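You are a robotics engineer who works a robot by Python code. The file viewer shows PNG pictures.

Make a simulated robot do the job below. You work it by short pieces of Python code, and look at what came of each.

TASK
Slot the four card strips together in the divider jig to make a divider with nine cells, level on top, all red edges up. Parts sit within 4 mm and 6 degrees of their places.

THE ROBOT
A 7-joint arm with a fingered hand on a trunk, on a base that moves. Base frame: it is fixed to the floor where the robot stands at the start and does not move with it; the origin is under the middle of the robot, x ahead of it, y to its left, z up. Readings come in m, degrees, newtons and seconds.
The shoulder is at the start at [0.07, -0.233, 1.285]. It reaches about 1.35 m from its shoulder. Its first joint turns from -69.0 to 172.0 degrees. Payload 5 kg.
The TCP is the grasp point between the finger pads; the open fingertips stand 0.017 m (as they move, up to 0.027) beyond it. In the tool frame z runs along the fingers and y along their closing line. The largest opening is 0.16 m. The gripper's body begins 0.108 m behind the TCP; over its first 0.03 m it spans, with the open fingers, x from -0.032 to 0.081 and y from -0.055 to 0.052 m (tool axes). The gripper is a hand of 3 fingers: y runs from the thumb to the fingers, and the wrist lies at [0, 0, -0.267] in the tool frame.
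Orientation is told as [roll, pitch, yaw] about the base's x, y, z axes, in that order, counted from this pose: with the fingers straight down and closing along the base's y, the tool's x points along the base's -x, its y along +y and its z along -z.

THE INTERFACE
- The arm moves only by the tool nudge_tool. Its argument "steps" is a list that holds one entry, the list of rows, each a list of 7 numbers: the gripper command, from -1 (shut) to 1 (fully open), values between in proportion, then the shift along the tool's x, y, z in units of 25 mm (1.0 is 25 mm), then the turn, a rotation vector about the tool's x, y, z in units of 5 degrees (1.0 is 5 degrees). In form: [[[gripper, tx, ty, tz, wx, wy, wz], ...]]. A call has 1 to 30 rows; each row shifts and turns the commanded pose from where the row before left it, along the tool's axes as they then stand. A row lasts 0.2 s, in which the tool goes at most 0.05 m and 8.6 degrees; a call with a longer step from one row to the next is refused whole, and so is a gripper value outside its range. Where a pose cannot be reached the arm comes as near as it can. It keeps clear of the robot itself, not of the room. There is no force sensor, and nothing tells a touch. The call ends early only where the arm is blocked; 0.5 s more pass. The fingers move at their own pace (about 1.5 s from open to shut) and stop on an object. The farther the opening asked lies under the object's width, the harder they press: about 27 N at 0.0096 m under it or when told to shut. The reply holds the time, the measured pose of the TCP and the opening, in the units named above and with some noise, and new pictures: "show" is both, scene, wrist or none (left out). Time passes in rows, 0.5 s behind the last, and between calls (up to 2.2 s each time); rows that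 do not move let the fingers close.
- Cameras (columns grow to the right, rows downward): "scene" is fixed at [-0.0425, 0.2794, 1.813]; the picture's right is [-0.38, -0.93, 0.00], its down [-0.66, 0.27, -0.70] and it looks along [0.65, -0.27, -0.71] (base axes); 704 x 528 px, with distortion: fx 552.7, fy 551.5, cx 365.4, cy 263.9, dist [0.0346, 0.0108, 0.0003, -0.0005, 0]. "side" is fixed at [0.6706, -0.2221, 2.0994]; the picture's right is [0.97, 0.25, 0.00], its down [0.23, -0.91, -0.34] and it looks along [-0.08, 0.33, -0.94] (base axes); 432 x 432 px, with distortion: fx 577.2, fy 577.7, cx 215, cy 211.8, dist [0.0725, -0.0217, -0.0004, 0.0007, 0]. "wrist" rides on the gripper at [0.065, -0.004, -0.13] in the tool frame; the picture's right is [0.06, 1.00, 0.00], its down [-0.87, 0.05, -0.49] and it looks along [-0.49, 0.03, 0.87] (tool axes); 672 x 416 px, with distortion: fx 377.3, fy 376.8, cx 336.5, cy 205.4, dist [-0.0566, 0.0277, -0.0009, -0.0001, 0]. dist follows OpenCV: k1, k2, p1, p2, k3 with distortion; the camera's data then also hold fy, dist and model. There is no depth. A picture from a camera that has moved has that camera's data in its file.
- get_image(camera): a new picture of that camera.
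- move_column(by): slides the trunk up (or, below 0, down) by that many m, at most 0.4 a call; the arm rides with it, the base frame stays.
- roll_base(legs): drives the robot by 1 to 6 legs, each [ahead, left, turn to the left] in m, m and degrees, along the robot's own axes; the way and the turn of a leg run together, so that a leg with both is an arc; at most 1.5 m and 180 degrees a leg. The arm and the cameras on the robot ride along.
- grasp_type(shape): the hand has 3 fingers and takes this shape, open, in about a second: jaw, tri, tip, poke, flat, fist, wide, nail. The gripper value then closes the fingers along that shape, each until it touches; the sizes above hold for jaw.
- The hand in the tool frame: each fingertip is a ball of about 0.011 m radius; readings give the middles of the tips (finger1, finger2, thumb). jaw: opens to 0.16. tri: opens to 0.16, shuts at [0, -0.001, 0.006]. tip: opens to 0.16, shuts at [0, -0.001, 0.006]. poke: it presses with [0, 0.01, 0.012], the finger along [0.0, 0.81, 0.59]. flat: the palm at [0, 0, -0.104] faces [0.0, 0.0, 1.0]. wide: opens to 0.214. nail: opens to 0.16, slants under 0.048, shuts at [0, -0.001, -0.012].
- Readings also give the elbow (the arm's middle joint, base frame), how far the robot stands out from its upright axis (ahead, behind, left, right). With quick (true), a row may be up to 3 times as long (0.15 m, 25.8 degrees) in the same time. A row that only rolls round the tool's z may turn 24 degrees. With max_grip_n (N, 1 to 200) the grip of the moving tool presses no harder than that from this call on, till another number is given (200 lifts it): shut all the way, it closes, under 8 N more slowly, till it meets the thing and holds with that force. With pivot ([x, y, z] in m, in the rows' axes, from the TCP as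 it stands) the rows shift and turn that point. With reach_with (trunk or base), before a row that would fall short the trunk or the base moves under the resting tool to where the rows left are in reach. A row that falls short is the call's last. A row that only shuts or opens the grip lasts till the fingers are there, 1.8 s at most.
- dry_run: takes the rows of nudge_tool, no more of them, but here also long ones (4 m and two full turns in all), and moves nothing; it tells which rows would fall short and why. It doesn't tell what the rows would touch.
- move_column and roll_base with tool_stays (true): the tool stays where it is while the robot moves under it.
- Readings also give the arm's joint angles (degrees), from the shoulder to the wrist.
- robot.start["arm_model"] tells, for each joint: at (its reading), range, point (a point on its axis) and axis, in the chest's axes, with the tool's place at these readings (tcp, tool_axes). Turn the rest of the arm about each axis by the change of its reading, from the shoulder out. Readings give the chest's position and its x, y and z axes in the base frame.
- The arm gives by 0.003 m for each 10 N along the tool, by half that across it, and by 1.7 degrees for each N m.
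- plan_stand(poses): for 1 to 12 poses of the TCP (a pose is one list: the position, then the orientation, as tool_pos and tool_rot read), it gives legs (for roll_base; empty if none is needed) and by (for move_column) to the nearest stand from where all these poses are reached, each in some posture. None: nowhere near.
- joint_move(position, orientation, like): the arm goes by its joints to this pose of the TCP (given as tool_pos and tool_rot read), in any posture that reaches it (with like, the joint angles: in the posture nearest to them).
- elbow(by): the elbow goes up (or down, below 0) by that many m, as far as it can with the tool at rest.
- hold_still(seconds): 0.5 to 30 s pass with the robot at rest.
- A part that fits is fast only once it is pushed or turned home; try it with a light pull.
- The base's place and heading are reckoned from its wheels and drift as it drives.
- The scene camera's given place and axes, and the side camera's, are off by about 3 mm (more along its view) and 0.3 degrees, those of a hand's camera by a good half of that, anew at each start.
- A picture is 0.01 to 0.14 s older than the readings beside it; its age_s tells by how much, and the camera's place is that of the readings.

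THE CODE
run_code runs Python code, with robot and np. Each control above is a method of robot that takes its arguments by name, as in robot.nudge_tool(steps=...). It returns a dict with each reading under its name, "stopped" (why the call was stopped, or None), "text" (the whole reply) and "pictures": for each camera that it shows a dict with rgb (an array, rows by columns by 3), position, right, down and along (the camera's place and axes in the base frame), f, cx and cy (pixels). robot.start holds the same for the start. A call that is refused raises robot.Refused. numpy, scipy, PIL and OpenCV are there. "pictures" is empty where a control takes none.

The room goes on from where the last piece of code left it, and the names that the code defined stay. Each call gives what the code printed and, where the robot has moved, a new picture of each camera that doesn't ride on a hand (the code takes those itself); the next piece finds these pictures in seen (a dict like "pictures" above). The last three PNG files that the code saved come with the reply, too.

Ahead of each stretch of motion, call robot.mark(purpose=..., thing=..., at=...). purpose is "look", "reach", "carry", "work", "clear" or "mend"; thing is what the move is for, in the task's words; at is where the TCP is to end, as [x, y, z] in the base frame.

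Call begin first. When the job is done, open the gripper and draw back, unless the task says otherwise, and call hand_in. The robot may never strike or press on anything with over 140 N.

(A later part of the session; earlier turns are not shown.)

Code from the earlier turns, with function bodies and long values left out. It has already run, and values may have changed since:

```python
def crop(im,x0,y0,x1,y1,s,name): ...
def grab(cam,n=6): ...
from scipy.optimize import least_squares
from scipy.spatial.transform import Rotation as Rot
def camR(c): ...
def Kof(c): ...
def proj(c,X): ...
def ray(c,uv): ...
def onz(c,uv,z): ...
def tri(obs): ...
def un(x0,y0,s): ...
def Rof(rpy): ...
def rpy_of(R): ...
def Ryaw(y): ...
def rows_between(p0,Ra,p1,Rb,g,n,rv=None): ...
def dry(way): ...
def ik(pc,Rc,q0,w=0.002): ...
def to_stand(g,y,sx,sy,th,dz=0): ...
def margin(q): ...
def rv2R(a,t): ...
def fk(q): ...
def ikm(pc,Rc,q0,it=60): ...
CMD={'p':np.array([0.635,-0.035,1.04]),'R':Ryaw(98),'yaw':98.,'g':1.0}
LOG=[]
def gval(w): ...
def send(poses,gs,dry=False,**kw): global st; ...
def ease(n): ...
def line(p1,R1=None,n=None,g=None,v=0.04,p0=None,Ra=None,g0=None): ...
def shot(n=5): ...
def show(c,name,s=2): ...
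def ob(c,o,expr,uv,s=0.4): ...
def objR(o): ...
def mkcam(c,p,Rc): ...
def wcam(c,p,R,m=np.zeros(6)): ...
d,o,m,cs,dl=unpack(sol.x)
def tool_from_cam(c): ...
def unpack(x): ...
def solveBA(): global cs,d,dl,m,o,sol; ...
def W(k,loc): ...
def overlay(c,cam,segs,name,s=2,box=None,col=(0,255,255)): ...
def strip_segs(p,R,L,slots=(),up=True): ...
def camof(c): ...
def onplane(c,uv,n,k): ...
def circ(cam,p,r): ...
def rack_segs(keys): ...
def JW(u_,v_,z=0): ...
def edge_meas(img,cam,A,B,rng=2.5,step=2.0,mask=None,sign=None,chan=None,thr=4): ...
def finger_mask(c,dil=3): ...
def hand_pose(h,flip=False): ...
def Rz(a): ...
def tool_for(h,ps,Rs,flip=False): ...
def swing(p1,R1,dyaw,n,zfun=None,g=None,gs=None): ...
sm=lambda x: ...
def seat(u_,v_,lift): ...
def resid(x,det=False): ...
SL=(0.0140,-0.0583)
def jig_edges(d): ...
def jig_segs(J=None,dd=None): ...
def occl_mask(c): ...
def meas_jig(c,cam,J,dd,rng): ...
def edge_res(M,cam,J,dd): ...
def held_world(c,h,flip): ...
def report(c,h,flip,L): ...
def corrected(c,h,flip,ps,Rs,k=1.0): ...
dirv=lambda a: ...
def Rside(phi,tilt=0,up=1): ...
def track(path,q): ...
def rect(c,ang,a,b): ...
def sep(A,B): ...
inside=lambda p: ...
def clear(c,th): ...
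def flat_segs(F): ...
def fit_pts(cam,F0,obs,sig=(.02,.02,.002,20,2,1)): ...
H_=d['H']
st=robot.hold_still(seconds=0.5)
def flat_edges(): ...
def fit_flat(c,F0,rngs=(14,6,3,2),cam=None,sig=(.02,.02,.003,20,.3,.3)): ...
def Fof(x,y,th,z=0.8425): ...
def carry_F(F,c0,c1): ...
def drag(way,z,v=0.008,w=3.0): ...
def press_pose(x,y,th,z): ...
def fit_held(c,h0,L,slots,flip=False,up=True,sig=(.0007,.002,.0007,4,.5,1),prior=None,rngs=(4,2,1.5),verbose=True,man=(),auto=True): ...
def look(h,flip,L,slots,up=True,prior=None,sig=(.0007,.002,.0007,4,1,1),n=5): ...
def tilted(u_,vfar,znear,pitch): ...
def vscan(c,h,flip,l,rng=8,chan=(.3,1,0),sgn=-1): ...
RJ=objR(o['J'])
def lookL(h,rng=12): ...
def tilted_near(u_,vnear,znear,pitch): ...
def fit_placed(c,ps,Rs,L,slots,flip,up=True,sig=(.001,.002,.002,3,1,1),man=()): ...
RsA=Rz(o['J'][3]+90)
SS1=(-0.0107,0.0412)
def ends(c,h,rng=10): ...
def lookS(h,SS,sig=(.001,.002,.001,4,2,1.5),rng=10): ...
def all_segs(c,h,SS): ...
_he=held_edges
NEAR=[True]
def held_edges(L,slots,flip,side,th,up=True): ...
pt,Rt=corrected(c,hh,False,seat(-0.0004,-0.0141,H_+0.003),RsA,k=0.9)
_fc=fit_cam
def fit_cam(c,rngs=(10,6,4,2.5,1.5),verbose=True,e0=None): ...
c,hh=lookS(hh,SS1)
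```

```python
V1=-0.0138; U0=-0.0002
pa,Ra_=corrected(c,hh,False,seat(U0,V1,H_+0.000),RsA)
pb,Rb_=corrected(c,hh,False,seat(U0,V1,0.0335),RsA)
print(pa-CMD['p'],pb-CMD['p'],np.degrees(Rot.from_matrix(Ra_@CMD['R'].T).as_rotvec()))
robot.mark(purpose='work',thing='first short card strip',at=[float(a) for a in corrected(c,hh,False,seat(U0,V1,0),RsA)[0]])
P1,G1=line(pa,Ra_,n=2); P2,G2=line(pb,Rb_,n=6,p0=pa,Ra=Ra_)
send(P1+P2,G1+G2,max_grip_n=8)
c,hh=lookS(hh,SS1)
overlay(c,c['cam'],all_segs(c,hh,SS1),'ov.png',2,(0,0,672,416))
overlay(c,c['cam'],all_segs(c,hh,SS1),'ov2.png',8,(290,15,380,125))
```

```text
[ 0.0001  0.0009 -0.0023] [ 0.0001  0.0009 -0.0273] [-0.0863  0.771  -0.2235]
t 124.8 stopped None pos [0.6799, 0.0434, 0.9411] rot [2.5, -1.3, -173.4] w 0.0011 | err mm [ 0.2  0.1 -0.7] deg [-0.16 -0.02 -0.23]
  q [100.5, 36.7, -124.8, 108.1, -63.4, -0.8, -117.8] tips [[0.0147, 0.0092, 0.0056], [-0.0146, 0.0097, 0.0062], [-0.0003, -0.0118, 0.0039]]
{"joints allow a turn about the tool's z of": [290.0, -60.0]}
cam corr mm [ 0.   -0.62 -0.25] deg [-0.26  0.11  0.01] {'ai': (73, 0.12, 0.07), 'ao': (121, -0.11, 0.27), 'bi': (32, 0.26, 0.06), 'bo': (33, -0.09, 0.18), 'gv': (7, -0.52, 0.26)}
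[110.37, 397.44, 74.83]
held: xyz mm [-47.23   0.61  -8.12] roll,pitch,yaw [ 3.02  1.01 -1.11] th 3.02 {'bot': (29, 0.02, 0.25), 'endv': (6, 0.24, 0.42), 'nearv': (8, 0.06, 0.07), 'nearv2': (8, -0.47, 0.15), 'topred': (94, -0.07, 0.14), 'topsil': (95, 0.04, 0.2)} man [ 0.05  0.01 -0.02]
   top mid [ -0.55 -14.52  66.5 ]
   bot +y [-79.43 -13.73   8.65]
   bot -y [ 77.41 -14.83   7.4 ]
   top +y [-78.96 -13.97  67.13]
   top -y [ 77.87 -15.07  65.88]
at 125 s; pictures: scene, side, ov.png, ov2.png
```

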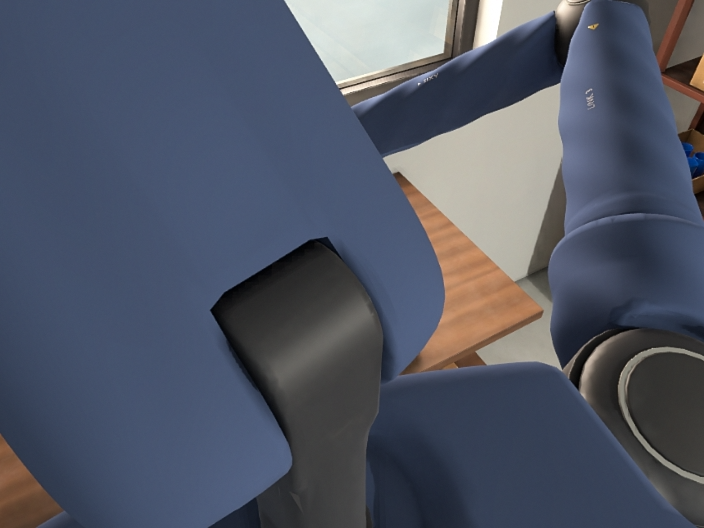

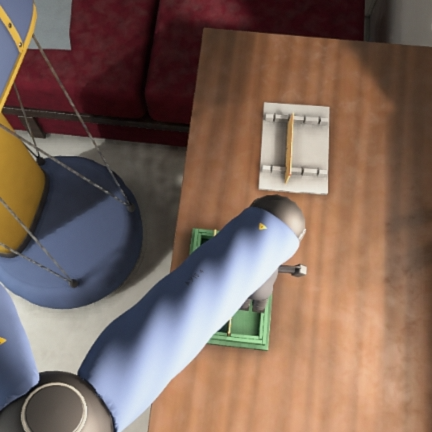

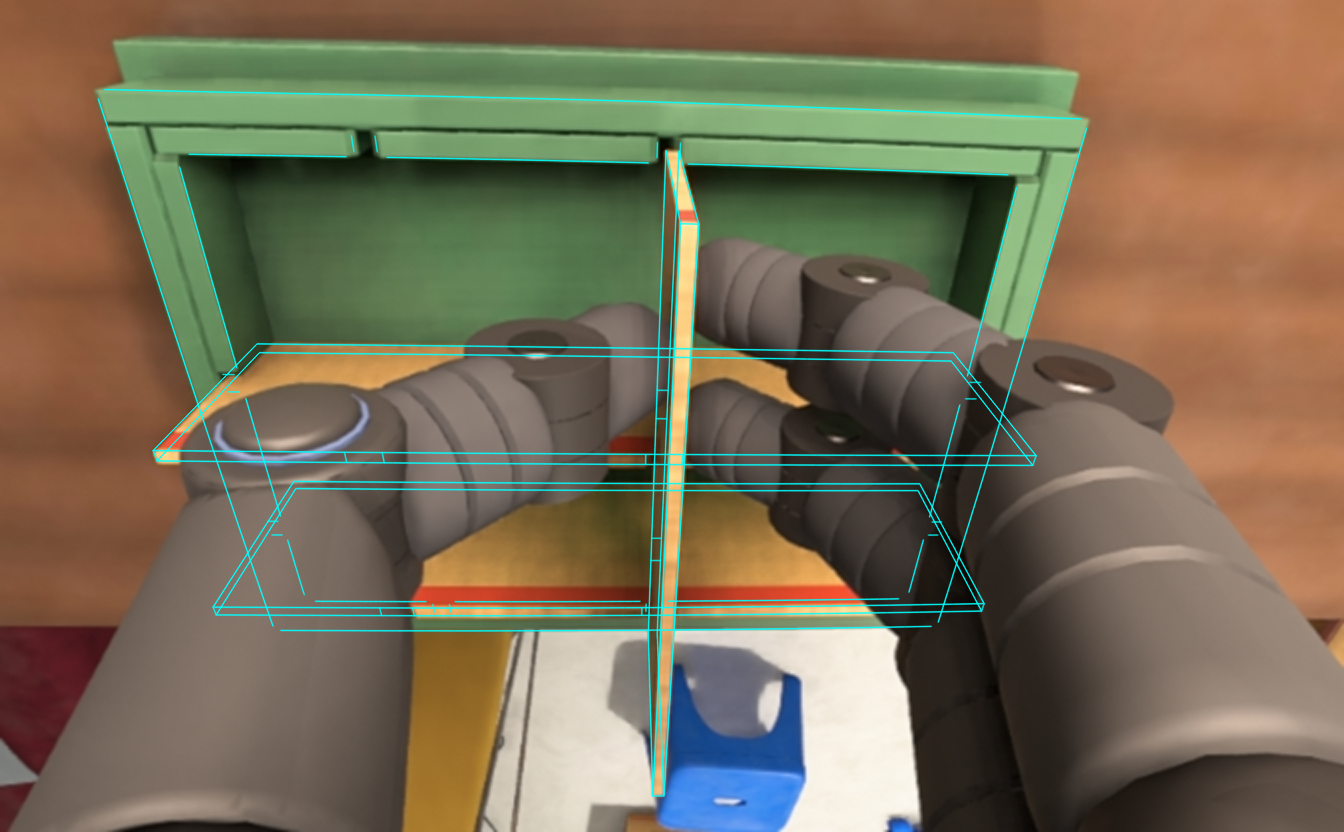

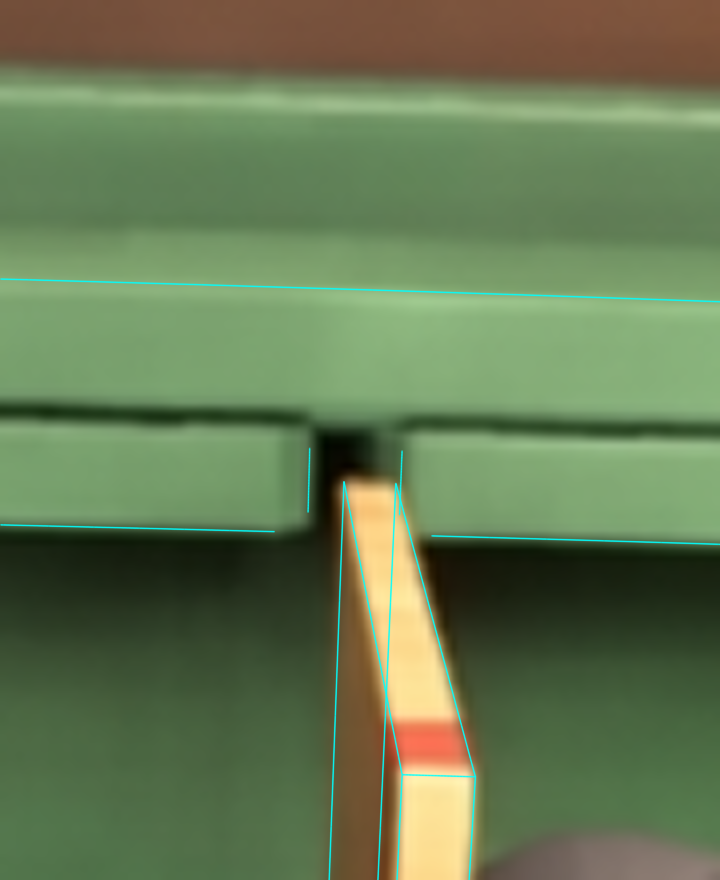

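```python
V1=-0.0137; U0=0.0
pb,Rb_=corrected(c,hh,False,seat(U0,V1,0.0262),RsA,k=0.8)
print(pb-CMD['p'],np.degrees(Rot.from_matrix(Rb_@CMD['R'].T).as_rotvec()))
send(*line(pb,Rb_,n=3),max_grip_n=8)
c,hh=lookS(hh,SS1)
overlay(c,c['cam'],all_segs(c,hh,SS1),'ov2.png',8,(290,15,380,125))
```

```text
[ 0.0005  0.0012 -0.0052] [-0.1411 -0.3888  0.322 ]
t 125.7 stopped None pos [0.6789, 0.0446, 0.9368] rot [2.7, -0.9, -172.9] w 0.0011 | err mm [-1.3  0.1  0.2] deg [-0.17 -0.06 -0.05]
  q [100.1, 36.5, -124.9, 107.9, -63.1, -1.5, -118.2] tips [[0.0147, 0.0092, 0.0056], [-0.0146, 0.0097, 0.0062], [-0.0003, -0.0118, 0.0039]]
{"joints allow a turn about the tool's z of": [290.0, -60.0]}
cam corr mm [ 0.75 -0.66 -0.07] deg [ 0.17  0.17 -0.12] {'ai': (74, 0.15, 0.08), 'ao': (127, -0.07, 0.18), 'bi': (32, -0.0, 0.08), 'bo': (33, -0.08, 0.2), 'gv': (6, 0.44, 0.56)}
[110.4, 397.51, 74.82]
held: xyz mm [-47.23   0.63  -8.16] roll,pitch,yaw [ 3.04  1.02 -1.11] th 3.02 {'bot': (27, -0.0, 0.36), 'endv': (8, 0.24, 0.38), 'nearv': (8, 0.07, 0.09), 'nearv2': (8, -0.57, 0.1), 'topred': (95, -0.09, 0.09), 'topsil': (95, 0.01, 0.14)} man [ 0.05 -0.01 -0.01]
   top mid [  0.71 -14.82  61.63]
   bot +y [-77.91 -14.13   3.42]
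   bot -y [ 78.93 -14.27   2.88]
   top +y [-77.71 -14.75  61.9 ]
   top -y [ 79.13 -14.9   61.36]
at 126 s; pictures: scene, side, ov2.png
```

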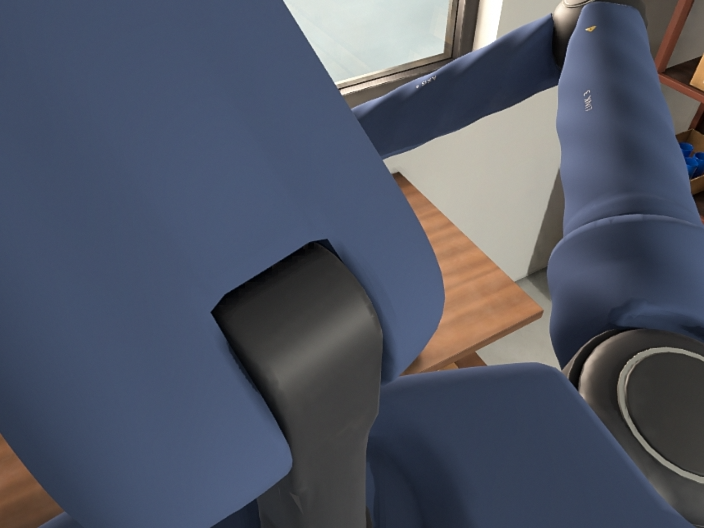

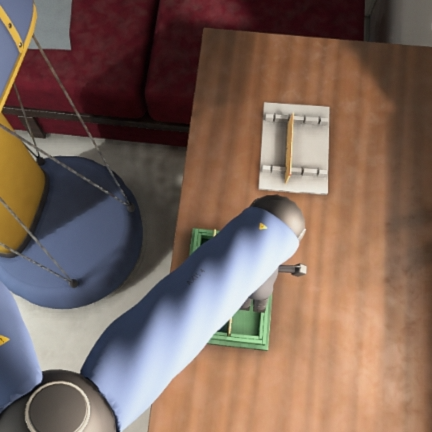

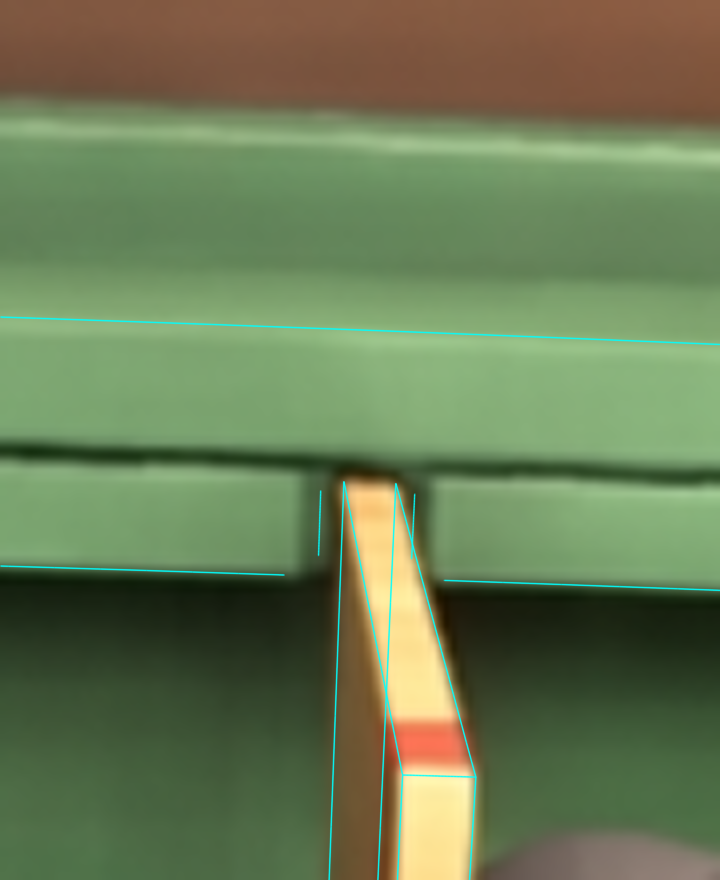

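```python
pb=CMD['p']+RJ@np.array([-0.0003,0.0002,-0.0075])
send(*line(pb,n=3),max_grip_n=8)
c,hh=lookS(hh,SS1)
overlay(c,c['cam'],all_segs(c,hh,SS1),'ov2.png',8,(290,15,380,125))
```

```text
t 126.6 stopped None pos [0.6796, 0.0451, 0.928] rot [2.7, -0.9, -172.9] w 0.0011 | err mm [-0.3  0.5 -1.1] deg [-0.17 -0.06 -0.05]
  q [99.4, 36.3, -125.0, 107.6, -62.7, -2.0, -118.3] tips [[0.0147, 0.0092, 0.0056], [-0.0146, 0.0097, 0.0062], [-0.0003, -0.0118, 0.0039]]
{"joints allow a turn about the tool's z of": [290.0, -60.0]}
cam corr mm [-0.27 -0.71  0.31] deg [ 0.5   0.04 -0.12] {'ai': (76, 0.14, 0.08), 'ao': (89, -0.11, 0.12), 'bi': (33, -0.02, 0.08), 'bo': (35, -0.03, 0.21), 'gv': (5, 0.09, 0.06)}
[110.45, 397.48, 75.53]
held: xyz mm [-47.43   0.65  -7.73] roll,pitch,yaw [ 3.12  0.81 -1.08] th 3.03 {'bot': (20, -0.03, 0.34), 'endv': (4, 0.45, 0.47), 'nearv': (8, 0.09, 0.08), 'nearv2': (8, -0.37, 0.11), 'topred': (95, -0.11, 0.09), 'topsil': (95, 0.01, 0.13)} man [ 0.04  0.01 -0.08]
   top mid [ -0.27 -14.84  53.34]
   bot +y [-78.92 -13.86  -4.83]
   bot -y [ 77.92 -14.11  -5.44]
   top +y [-78.69 -14.72  53.64]
   top -y [ 78.15 -14.97  53.03]
at 127 s; pictures: scene, side, ov2.png
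```

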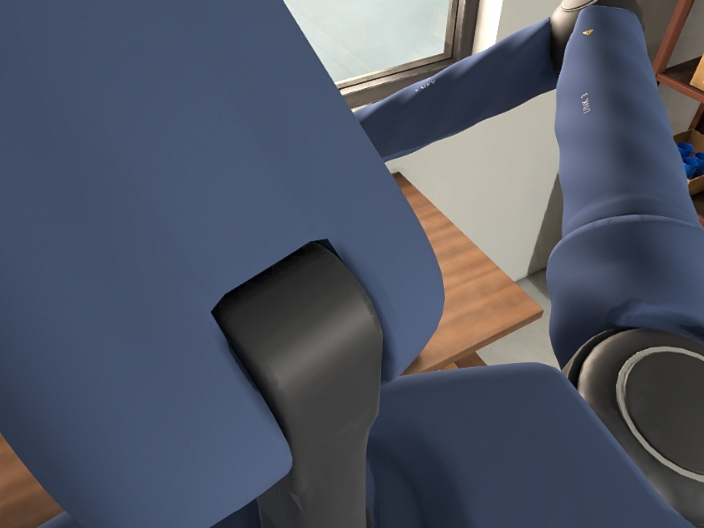

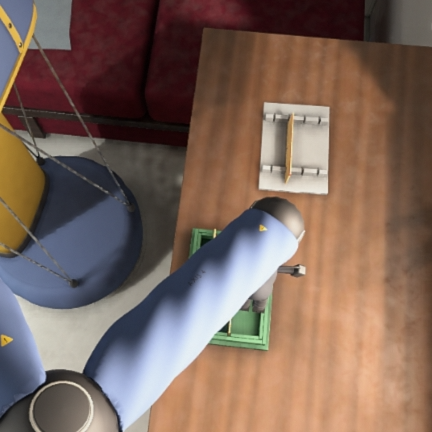

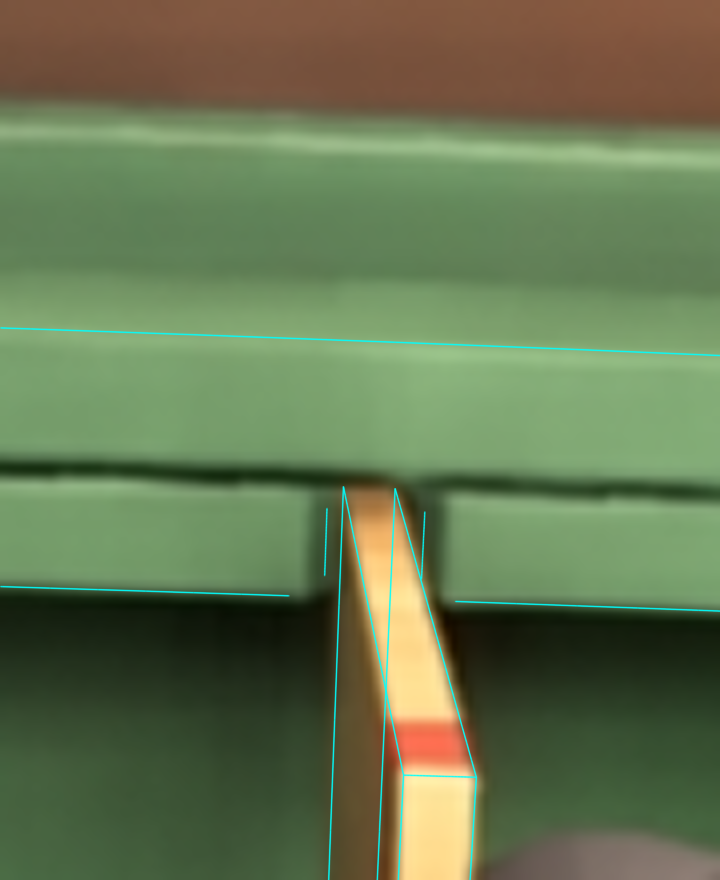

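```python
pb=CMD['p']+RJ@np.array([0.0002,0.0002,-0.0185])
send(*line(pb,n=6),max_grip_n=8)
c=shot(5); fit_cam(c); man=ends(c,hh)[:2]; print([round(float(a[1]),2) for a in man])
hh=fit_held(c,hh,d['LS'],SS1,up=False,sig=(.001,.002,.001,4,2,1.5),man=man,auto=False); report(c,hh,False,d['LS'])
overlay(c,c['cam'],all_segs(c,hh,SS1),'ov.png',2,(0,0,672,416)); show(c,'raw.png')
```

```text
t 128.1 stopped None pos [0.6799, 0.0443, 0.9116] rot [2.7, -0.9, -172.9] w 0.0011 | err mm [-0.1 -0.6  1. ] deg [-0.17 -0.06 -0.05]
  q [98.0, 36.0, -125.3, 106.6, -61.8, -2.8, -118.9] tips [[0.0147, 0.0092, 0.0056], [-0.0146, 0.0097, 0.0062], [-0.0003, -0.0118, 0.0039]]
{"joints allow a turn about the tool's z of": [290.0, -60.0]}
cam corr mm [-0.29 -0.32  0.77] deg [-0.53 -0.01 -0.03] {'ai': (84, 0.1, 0.11), 'ao': (77, -0.11, 0.23), 'bi': (34, 0.36, 0.14), 'bo': (36, -0.26, 0.28), 'gv': (7, -0.41, 0.23)}
[111.08, 396.56]
held: xyz mm [-47.89   0.69  -6.9 ] roll,pitch,yaw [ 2.59  0.82 -1.08] th 3.02 {'bot': (3, 1.45, 0.3), 'endv': (3, 1.52, 0.19), 'nearv': (6, -0.29, 0.22), 'nearv2': (6, -0.85, 0.06), 'topred': (94, -0.18, 0.1), 'topsil': (94, 0.02, 0.12)} man [0.12 0.03]
   top mid [ -0.09 -13.35  35.39]
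   bot +y [-78.84 -14.05 -22.64]
   bot -y [ 78.   -13.85 -23.54]
   top +y [-78.51 -13.45  35.84]
   top -y [ 78.33 -13.25  34.94]
at 128 s; pictures: scene, side, ov.png, raw.png
```

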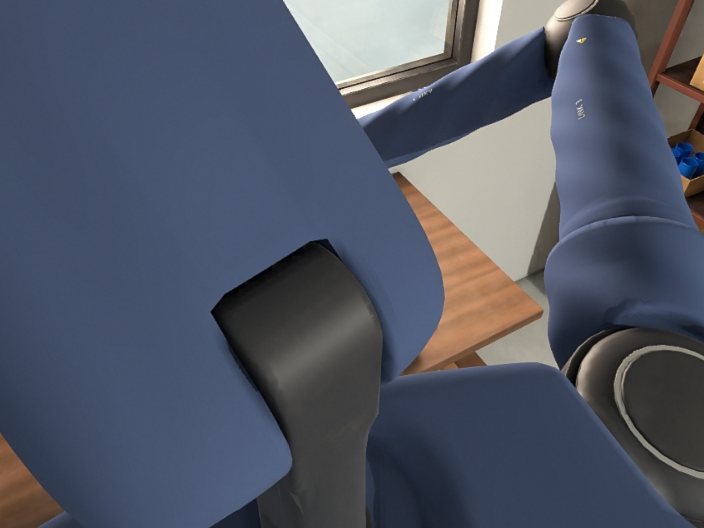

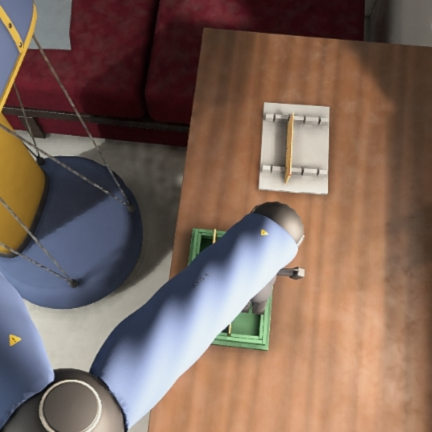

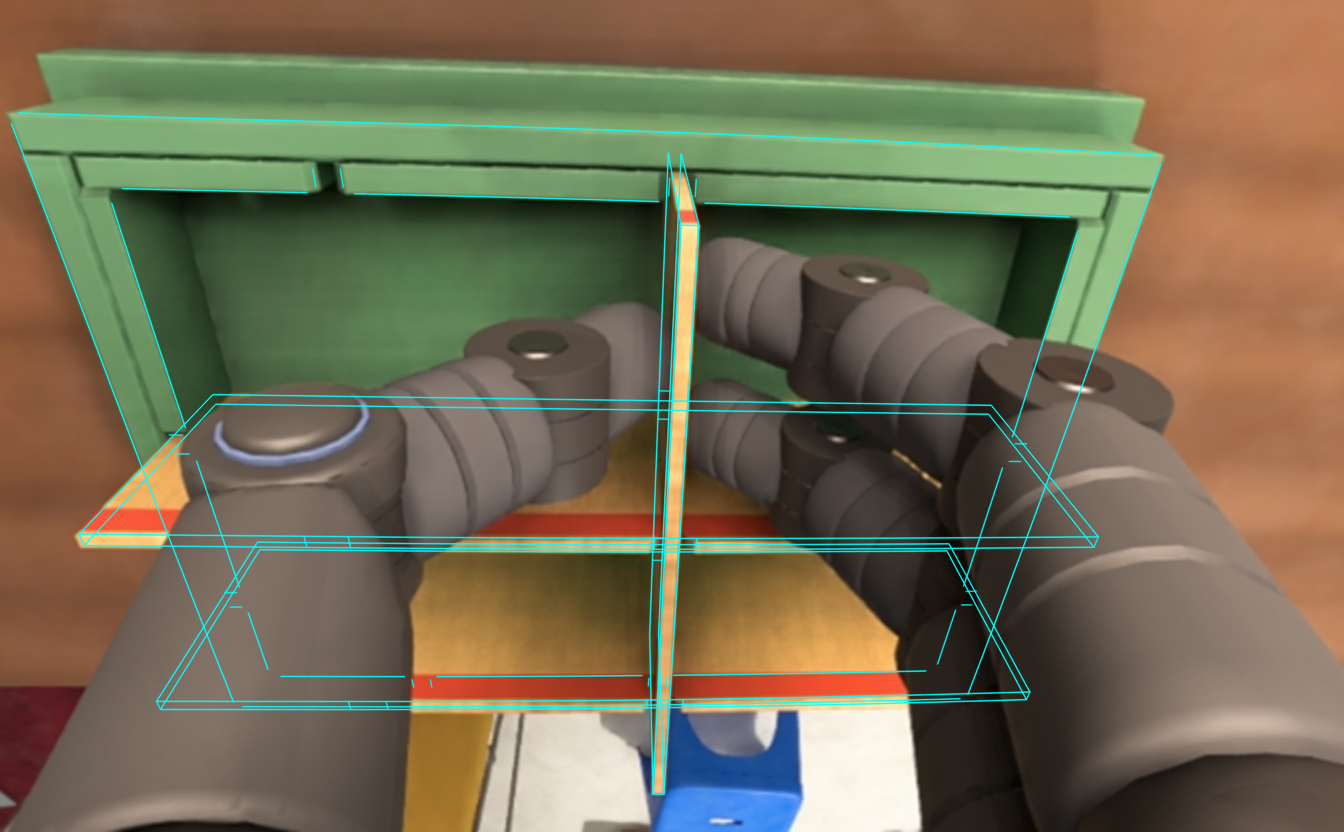

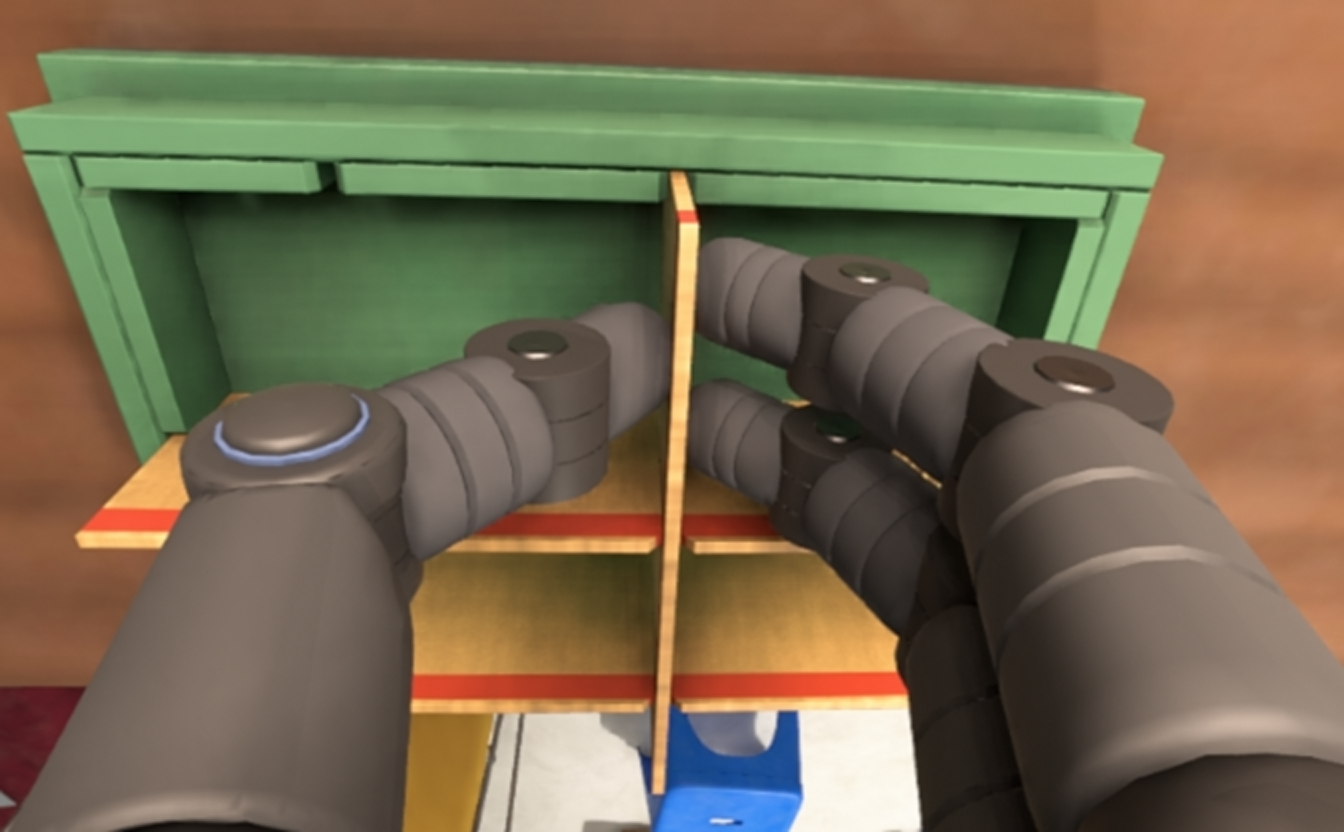

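```python
print(o['S2'])
S1W=held_world(c,hh,False); hS1=hh.copy()
up=CMD['p']+[0,0,0.075]
for yaw,dy in((279.6,92.5),(99.6,-87.5)):
    tgt=W('S2',(0,0.045,0)); tgt[2]=0.985
    P1,G1=line(up,n=3,g=gval(0.016))
    n=14
    Rc=CMD['R']; Rt=Ryaw(yaw)
    rv=Rot.from_matrix(Rt@Rc.T).as_rotvec()
    P2=[(up+(tgt-up)*t,Rot.from_rotvec(rv*t).as_matrix()@Rc) for t in ease(n)]
    t2=tgt.copy(); t2[2]=0.901
    P3=[(tgt+(t2-tgt)*t,Rt) for t in ease(3)]
    r=send(P1+P2+P3,[gval(0.016)]*len(P1+P2+P3),dry=True); print(yaw,np.degrees(rv).round(1),r['text'])
```

```text
[ 0.6868  0.4006  0.9083  9.6204 -0.1423  0.0024]
279.6 [ 2.5  1.6 92.4] every row is in reach
fingertips at the last pose, as now bent (base frame): [[0.686, 0.461, 0.895], [0.692, 0.432, 0.895], [0.668, 0.443, 0.897]]
99.6 [  1.6  -2.5 -87.6] every row is in reach
fingertips at the last pose, as now bent (base frame): [[0.673, 0.429, 0.895], [0.667, 0.458, 0.895], [0.691, 0.447, 0.897]]
at 128 s; pictures: scene, side
```

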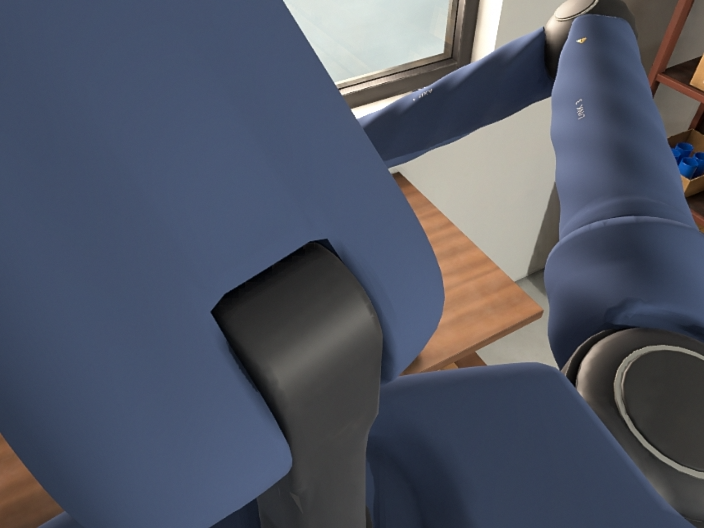

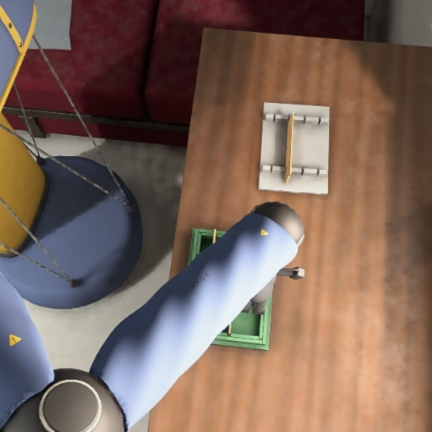

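```python
for L in LOG[-16:]: print(np.round(L[2],3),L[3],L[4])
for j in robot.start['arm_model']['joints'] if isinstance(robot.start['arm_model'],dict) and 'joints' in robot.start['arm_model'] else [robot.start['arm_model']]: print(j)
print({k:v for k,v in st.items() if k not in('pictures','text')})
```

```text
[0.598 0.007 0.932] [4.6, -2.5, 95.7] [98.5, 46.4, -123.6, 115.8, -62.7, -1.3, -29.3]
[0.598 0.004 0.932] [4.6, -2.8, 95.6] [98.3, 46.6, -123.6, 115.6, -62.5, -1.3, -29.8]
[0.597 0.006 0.929] [4.4, -1.4, 96.1] [98.2, 45.7, -123.8, 115.7, -63.2, -2.1, -29.2]
[0.596 0.008 0.927] [3.8, 0.6, 96.8] [98.2, 44.4, -124.1, 116.2, -64.3, -4.0, -28.0]
[0.597 0.008 0.912] [3.9, 1.0, 96.7] [96.8, 43.8, -124.3, 115.2, -63.8, -5.1, -28.3]
[0.606 0.022 0.995] [0.0, -0.1, 98.7] [103.4, 45.5, -122.2, 120.7, -66.0, -3.3, -26.6]
[0.659 0.351 0.975] [0.2, 0.2, 99.6] [96.8, 11.6, -113.7, 102.0, -67.1, 1.9, -10.1]
[0.656 0.37  0.901] [0.2, 0.2, 99.6] [91.2, 8.6, -116.4, 97.3, -64.1, -2.2, -11.6]
[0.656 0.37  0.901] [0.2, 0.2, 99.6] [91.2, 8.6, -116.4, 97.3, -64.1, -2.2, -11.6]
[0.657 0.37  0.985] [0.2, 0.1, 99.6] [96.9, 10.0, -112.8, 101.2, -67.7, 2.4, -9.2]
[0.677 0.045 0.978] [3.1, -0.3, -172.3] [104.7, 36.5, -126.2, 110.6, -63.5, 0.4, -116.8]
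[0.678 0.043 0.97 ] [2.5, -0.7, -172.9] [103.9, 36.9, -126.2, 109.9, -62.9, 0.6, -117.2]
[0.68  0.043 0.941] [2.5, -1.3, -173.4] [100.5, 36.7, -124.8, 108.1, -63.4, -0.8, -117.8]
[0.679 0.045 0.937] [2.7, -0.9, -172.9] [100.1, 36.5, -124.9, 107.9, -63.1, -1.5, -118.2]
[0.68  0.045 0.928] [2.7, -0.9, -172.9] [99.4, 36.3, -125.0, 107.6, -62.7, -2.0, -118.3]
[0.68  0.044 0.912] [2.7, -0.9, -172.9] [98.0, 36.0, -125.3, 106.6, -61.8, -2.8, -118.9]
{'at': [-22.02, 130.49, 13.28, 96.2, -70.94, 34.9, 25.11], 'range': [[-66.0, 170.0], [-23.0, 147.0], [-147.0, 147.0], [2.0, 144.0], [-84.0, 84.0], [-115.0, 115.0], [-172.0, 172.0]], 'point': [[0.0658, -0.1381, 0.0015], [0.0658, -0.226, 0.002], [0.1065, -0.3536, 0.1043], [0.2379, -0.6457, 0.3353], [0.6482, -0.5763, 0.2449], [0.6715, -0.6259, 0.1682], [0.6718, -0.6265, 0.1132]], 'axis': [[0.0, -1.0, 0.0056], [-0.9283, 0.0021, 0.3719], [0.2414, -0.7572, 0.607], [0.062, 0.6362, 0.769], [0.3447, -0.7367, 0.5817], [0.9056, 0.4242, 0.0006], [0.0055, -0.0103, -0.9999]], 'slides': [False, False, False, False, False, False, False], 'tcp': [0.673, -0.6286, -0.0985], 'tool_axes': [[-1.0, 0.0002, -0.0055], [0.0002, 0.9999, -0.0103], [0.0055, -0.0103, -0.9999]]}
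{'stopped': None, 't': 128.1, 'tool_pos': [0.6799, 0.0443, 0.9116], 'tool_rot': [2.7, -0.9, -172.9], 'width': 0.0011, 'shape': 'jaw', 'fingertips': [[0.0147, 0.0092, 0.0056], [-0.0146, 0.0097, 0.0062], [-0.0003, -0.0118, 0.0039]], 'joint angles': [98.0, 36.0, -125.3, 106.6, -61.8, -2.8, -118.9], 'elbow': [0.5209, -0.2598, 1.498], "joints allow a turn about the tool's z of": [290.0, -60.0], 'trunk travel left (down, up)': [-0.845, 0.095], 'robot x, y, heading': [-0.0243, 0.2767, 0.0], 'stands out': [0.793, 0.28, 0.28, 0.641], 'chest position': [-0.0152, 0.2717, 1.453], 'chest axes': [[1.0, 0.0016, -0.0048], [-0.0016, 1.0, 0.0039], [0.0048, -0.0039, 1.0]]}
at 128 s; pictures: none, as the robot has not moved
```

```python
g16=gval(0.016)
up=CMD['p']+[0,0,0.058]
robot.mark(purpose='clear',thing='first short card strip',at=[float(a) for a in up])
P1,G1=line(up,n=3,g=g16)
send([(CMD['p'].copy(),CMD['R'].copy())]+P1,[g16]+G1)
pre=W('S2',(0,-0.028,0)); pre[2]=0.985
robot.mark(purpose='reach',thing='second short card strip',at=[float(a) for a in np.r_[W('S2',(0,0.045,0))[:2],0.901]])
P,G=swing(pre,Ryaw(99.6),-87.5,13,g=gval(0.012))
send(P,G)
c=shot(5); cam=camof(c) if 'cam' not in c else c['cam']
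p_,R_=tool_from_cam(c); cam=wcam(c,p_,R_,m)
overlay(c,cam,rack_segs(['S2']),'ov.png',2,(0,0,672,416)); show(c,'raw.png')
```

```text
t 130.3 stopped None pos [0.6825, 0.0456, 0.9714] rot [2.7, -0.9, -172.9] w 0.0161 | err mm [2.5 0.7 2.8] deg [-0.17 -0.06 -0.05]
  q [102.7, 37.0, -124.1, 109.3, -64.9, 0.5, -117.6] tips [[0.0154, 0.0185, 0.0064], [-0.0151, 0.0178, 0.0054], [-0.0004, -0.0199, 0.0053]]
{"joints allow a turn about the tool's z of": [290.0, -60.0]}
t 133.3 stopped None pos [0.6915, 0.3731, 0.985] rot [0.4, -0.1, 99.5] w 0.0119 | err mm [0.1 0.1 0. ] deg [ 0.03  0.41 -0.1 ]
  q [94.9, 10.2, -109.5, 96.0, -71.1, 3.0, -14.0] tips [[0.0154, 0.0152, 0.0058], [-0.0148, 0.0163, 0.0063], [-0.0005, -0.0177, 0.0052]]
{"joints allow a turn about the tool's z of": [190.0, -170.0]}
at 133 s; pictures: scene, side, ov.png, raw.png
```

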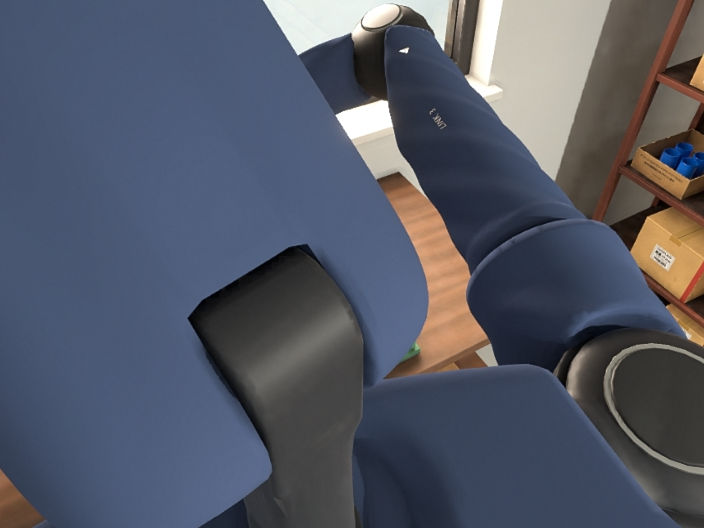

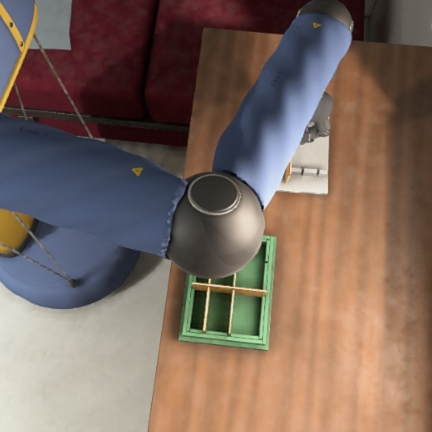

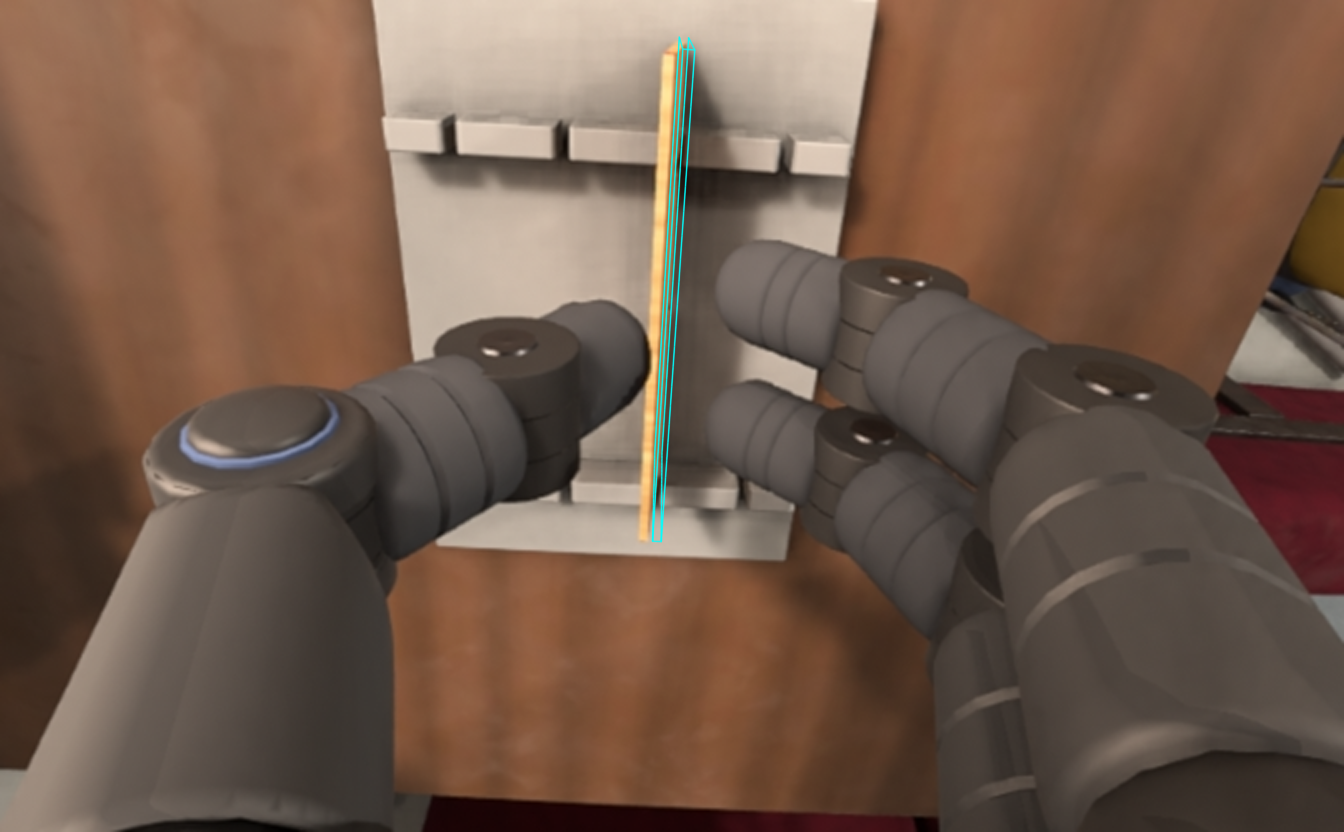

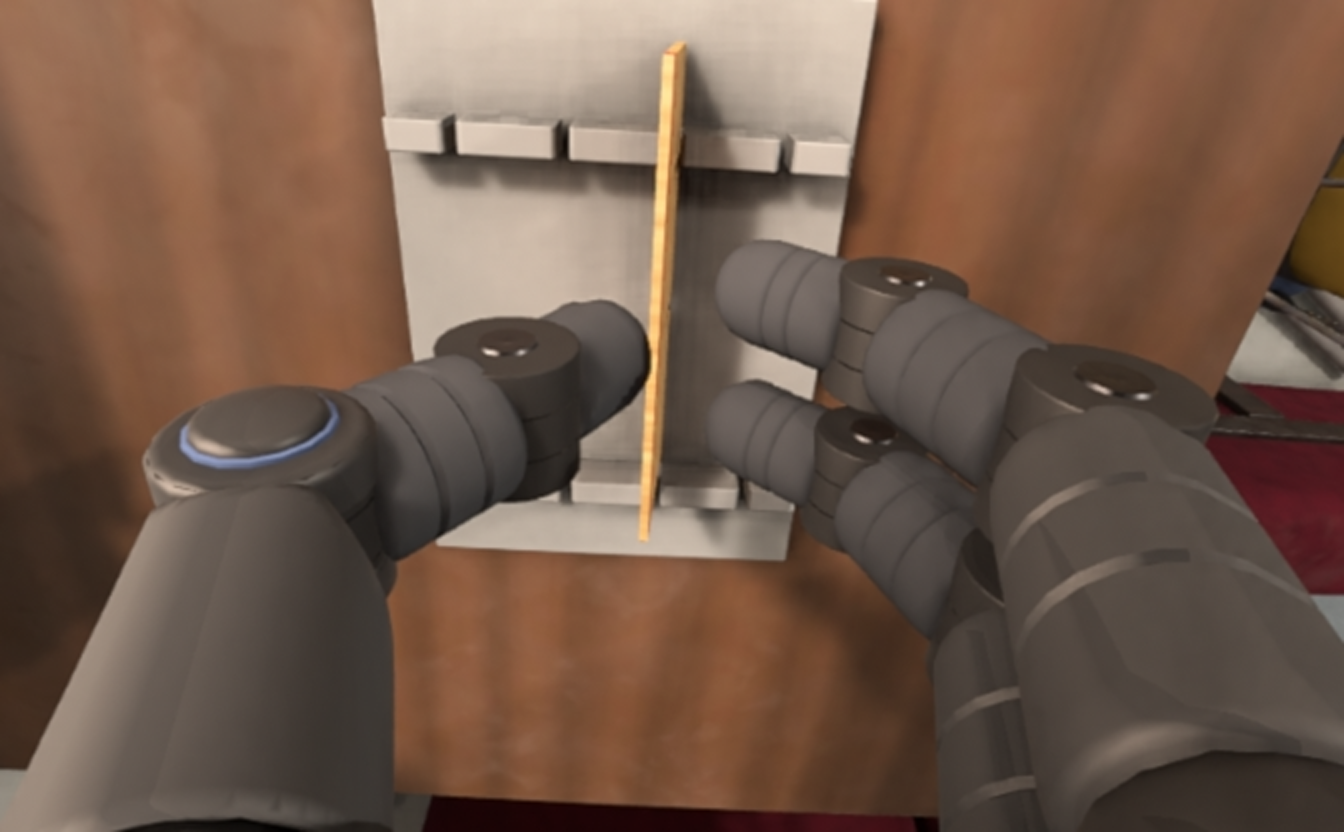

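```python
cR=c; camR=cam
overlay(c,cam,[],'ov.png',12,(315,10,360,100))
overlay(c,cam,[],'ov2.png',12,(305,200,350,285))
def bp(cam,uv,z):
    f=lambda x:(proj(cam,np.r_[x,z])[0]-uv)
    return np.r_[least_squares(f,[0.68,0.4],x_scale=.001).x,z]
A=bp(cam,np.array([334.3,26.6]),0.9083); B=bp(cam,np.array([321.8,269.8]),0.9083)
print(A,B,np.linalg.norm(A-B),(A+B)/2,np.degrees(np.arctan2(-(B-A)[0],(B-A)[1])))
print(bp(cam,np.array([340.5,20.8]),0.9083-H_))
```

```text
Traceback (most recent call last):
  File "code91", line 7, in <module>
    A=bp(cam,np.array([334.3,26.6]),0.9083); B=bp(cam,np.array([321.8,269.8]),0.9083)
  File "code91", line 6, in bp
    return np.r_[least_squares(f,[0.68,0.4],x_scale=.001).x,z]
                 ~~~~~~~~~~~~~^^^^^^^^^^^^^^^^^^^^^^^^^^^
  File "code91", line 5, in <lambda>
    f=lambda x:(proj(cam,np.r_[x,z])[0]-uv)
                ~~~~^^^^^^^^^^^^^^^^
  File "code3", line 10, in proj
    X=np.atleast_2d(np.asarray(X,float)); p=(X-c['position'])@camR(c).T
                                                              ~~~~^^^
TypeError: 'dict' object is not callable
at 133 s; pictures: ov.png, ov2.png
```

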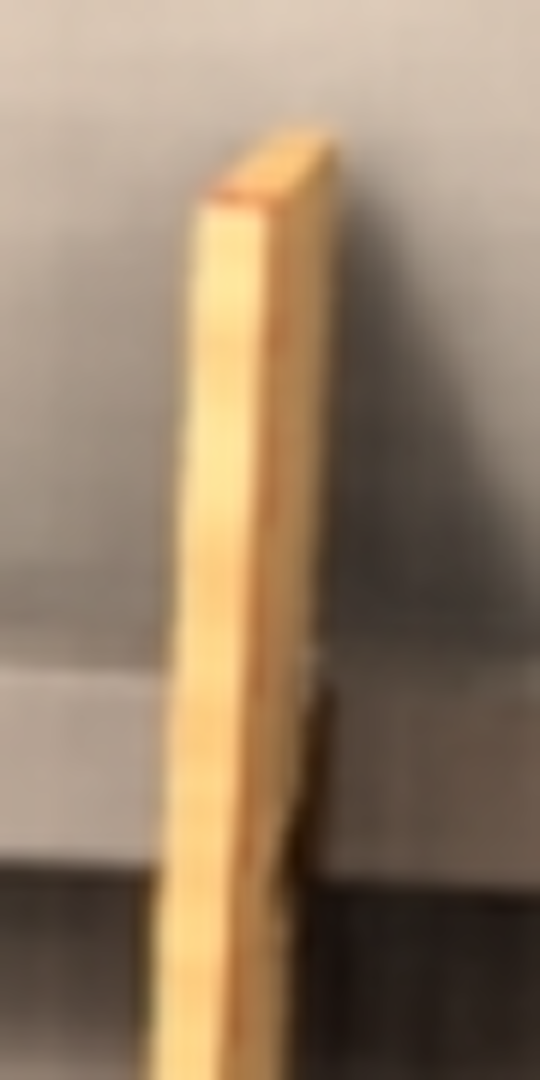

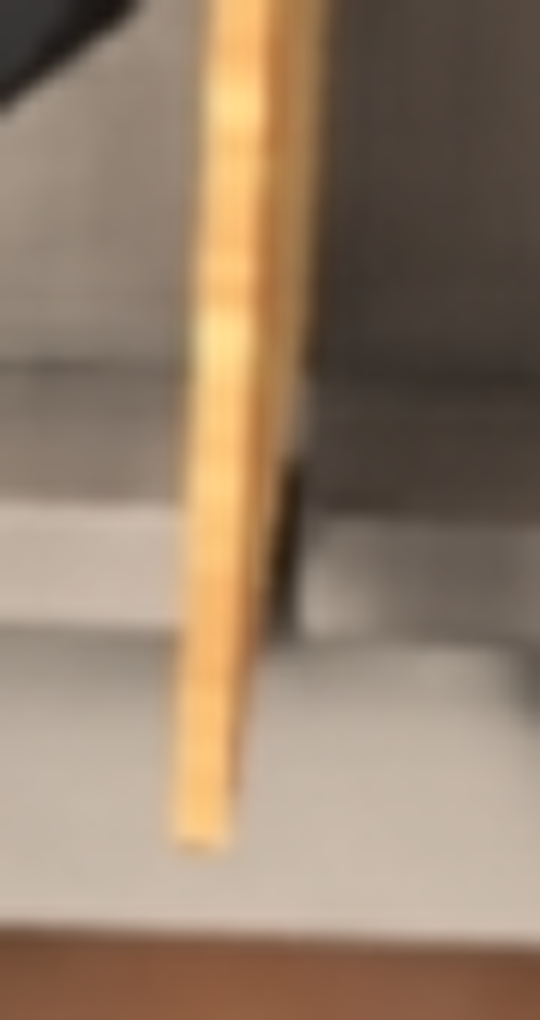

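```python
camRk=camR
def camR(c): return np.array([c['right'],c['down'],c['along']],float)
A=bp(cam,np.array([315+233/12-.5,10+207/12-.5]),0.9083); B=bp(cam,np.array([305+201/12-.5,200+848/12-.5]),0.9083)
print(A,B,np.linalg.norm(A-B),(A+B)/2,np.degrees(np.arctan2(-(B-A)[0],(B-A)[1])))
print(bp(cam,np.array([315+310/12-.5,10+128/12-.5]),0.9083-H_))
overlay(c,cam,rack_segs(['S2']),'ov.png',1,(200,0,450,300))
```

```text
[0.7045 0.3256 0.9083] [0.6782 0.4789 0.9083] 0.15560385644918998 [0.6914 0.4022 0.9083] 9.708181158548332
[0.7005 0.3246 0.8498]
at 133 s; pictures: ov.png
```

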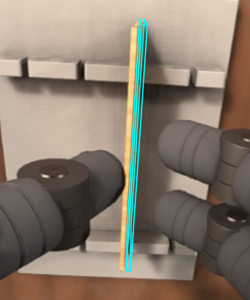

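```python
o['S2']=np.array([0.6914,0.4018,0.9083,9.7,3.9,0.0])
gp=W('S2',(0,0.046,0))+Rz(9.7)@np.array([-0.0012,0,0]); gp[2]=0.901
Rg=Ryaw(99.7); p0=CMD['p'].copy()
n=9; ts=np.array(ease(n)); P=[]
for t in ts:
    a=sm(min(1,t/0.7)) ; p=p0+(gp-p0)*a; p[2]=p0[2]+(gp[2]-p0[2])*t**1.5
    P.append((p,Rg))
print(np.round([p for p,_ in P],4))
robot.mark(purpose='reach',thing='second short card strip',at=[float(a) for a in gp])
send(P,[CMD['g']]*n)
c=shot(5); p_,R_=tool_from_cam(c); cam=wcam(c,p_,R_,m); cPre=c; camPre=cam
overlay(c,cam,rack_segs(['S2']),'ov.png',2,(0,0,672,416))
```

```text
[[0.6912 0.3752 0.9834]
 [0.69   0.3845 0.9789]
 [0.688  0.4015 0.9715]
 [0.6854 0.4225 0.9613]
 [0.6833 0.4402 0.9489]
 [0.6825 0.4469 0.9354]
 [0.6825 0.4469 0.922 ]
 [0.6825 0.4469 0.91  ]
 [0.6825 0.4469 0.901 ]]
t 135.5 stopped None pos [0.6832, 0.448, 0.9002] rot [0.1, 0.1, 99.6] w 0.0119 | err mm [ 0.7  1.1 -0.8] deg [-0.12  0.08 -0.1 ]
  q [89.6, 1.9, -112.3, 87.7, -67.8, 0.3, -13.6] tips [[0.0154, 0.0152, 0.0058], [-0.0148, 0.0163, 0.0063], [-0.0005, -0.0177, 0.0052]]
{"joints allow a turn about the tool's z of": [190.0, -170.0]}
at 135 s; pictures: scene, side, ov.png
```

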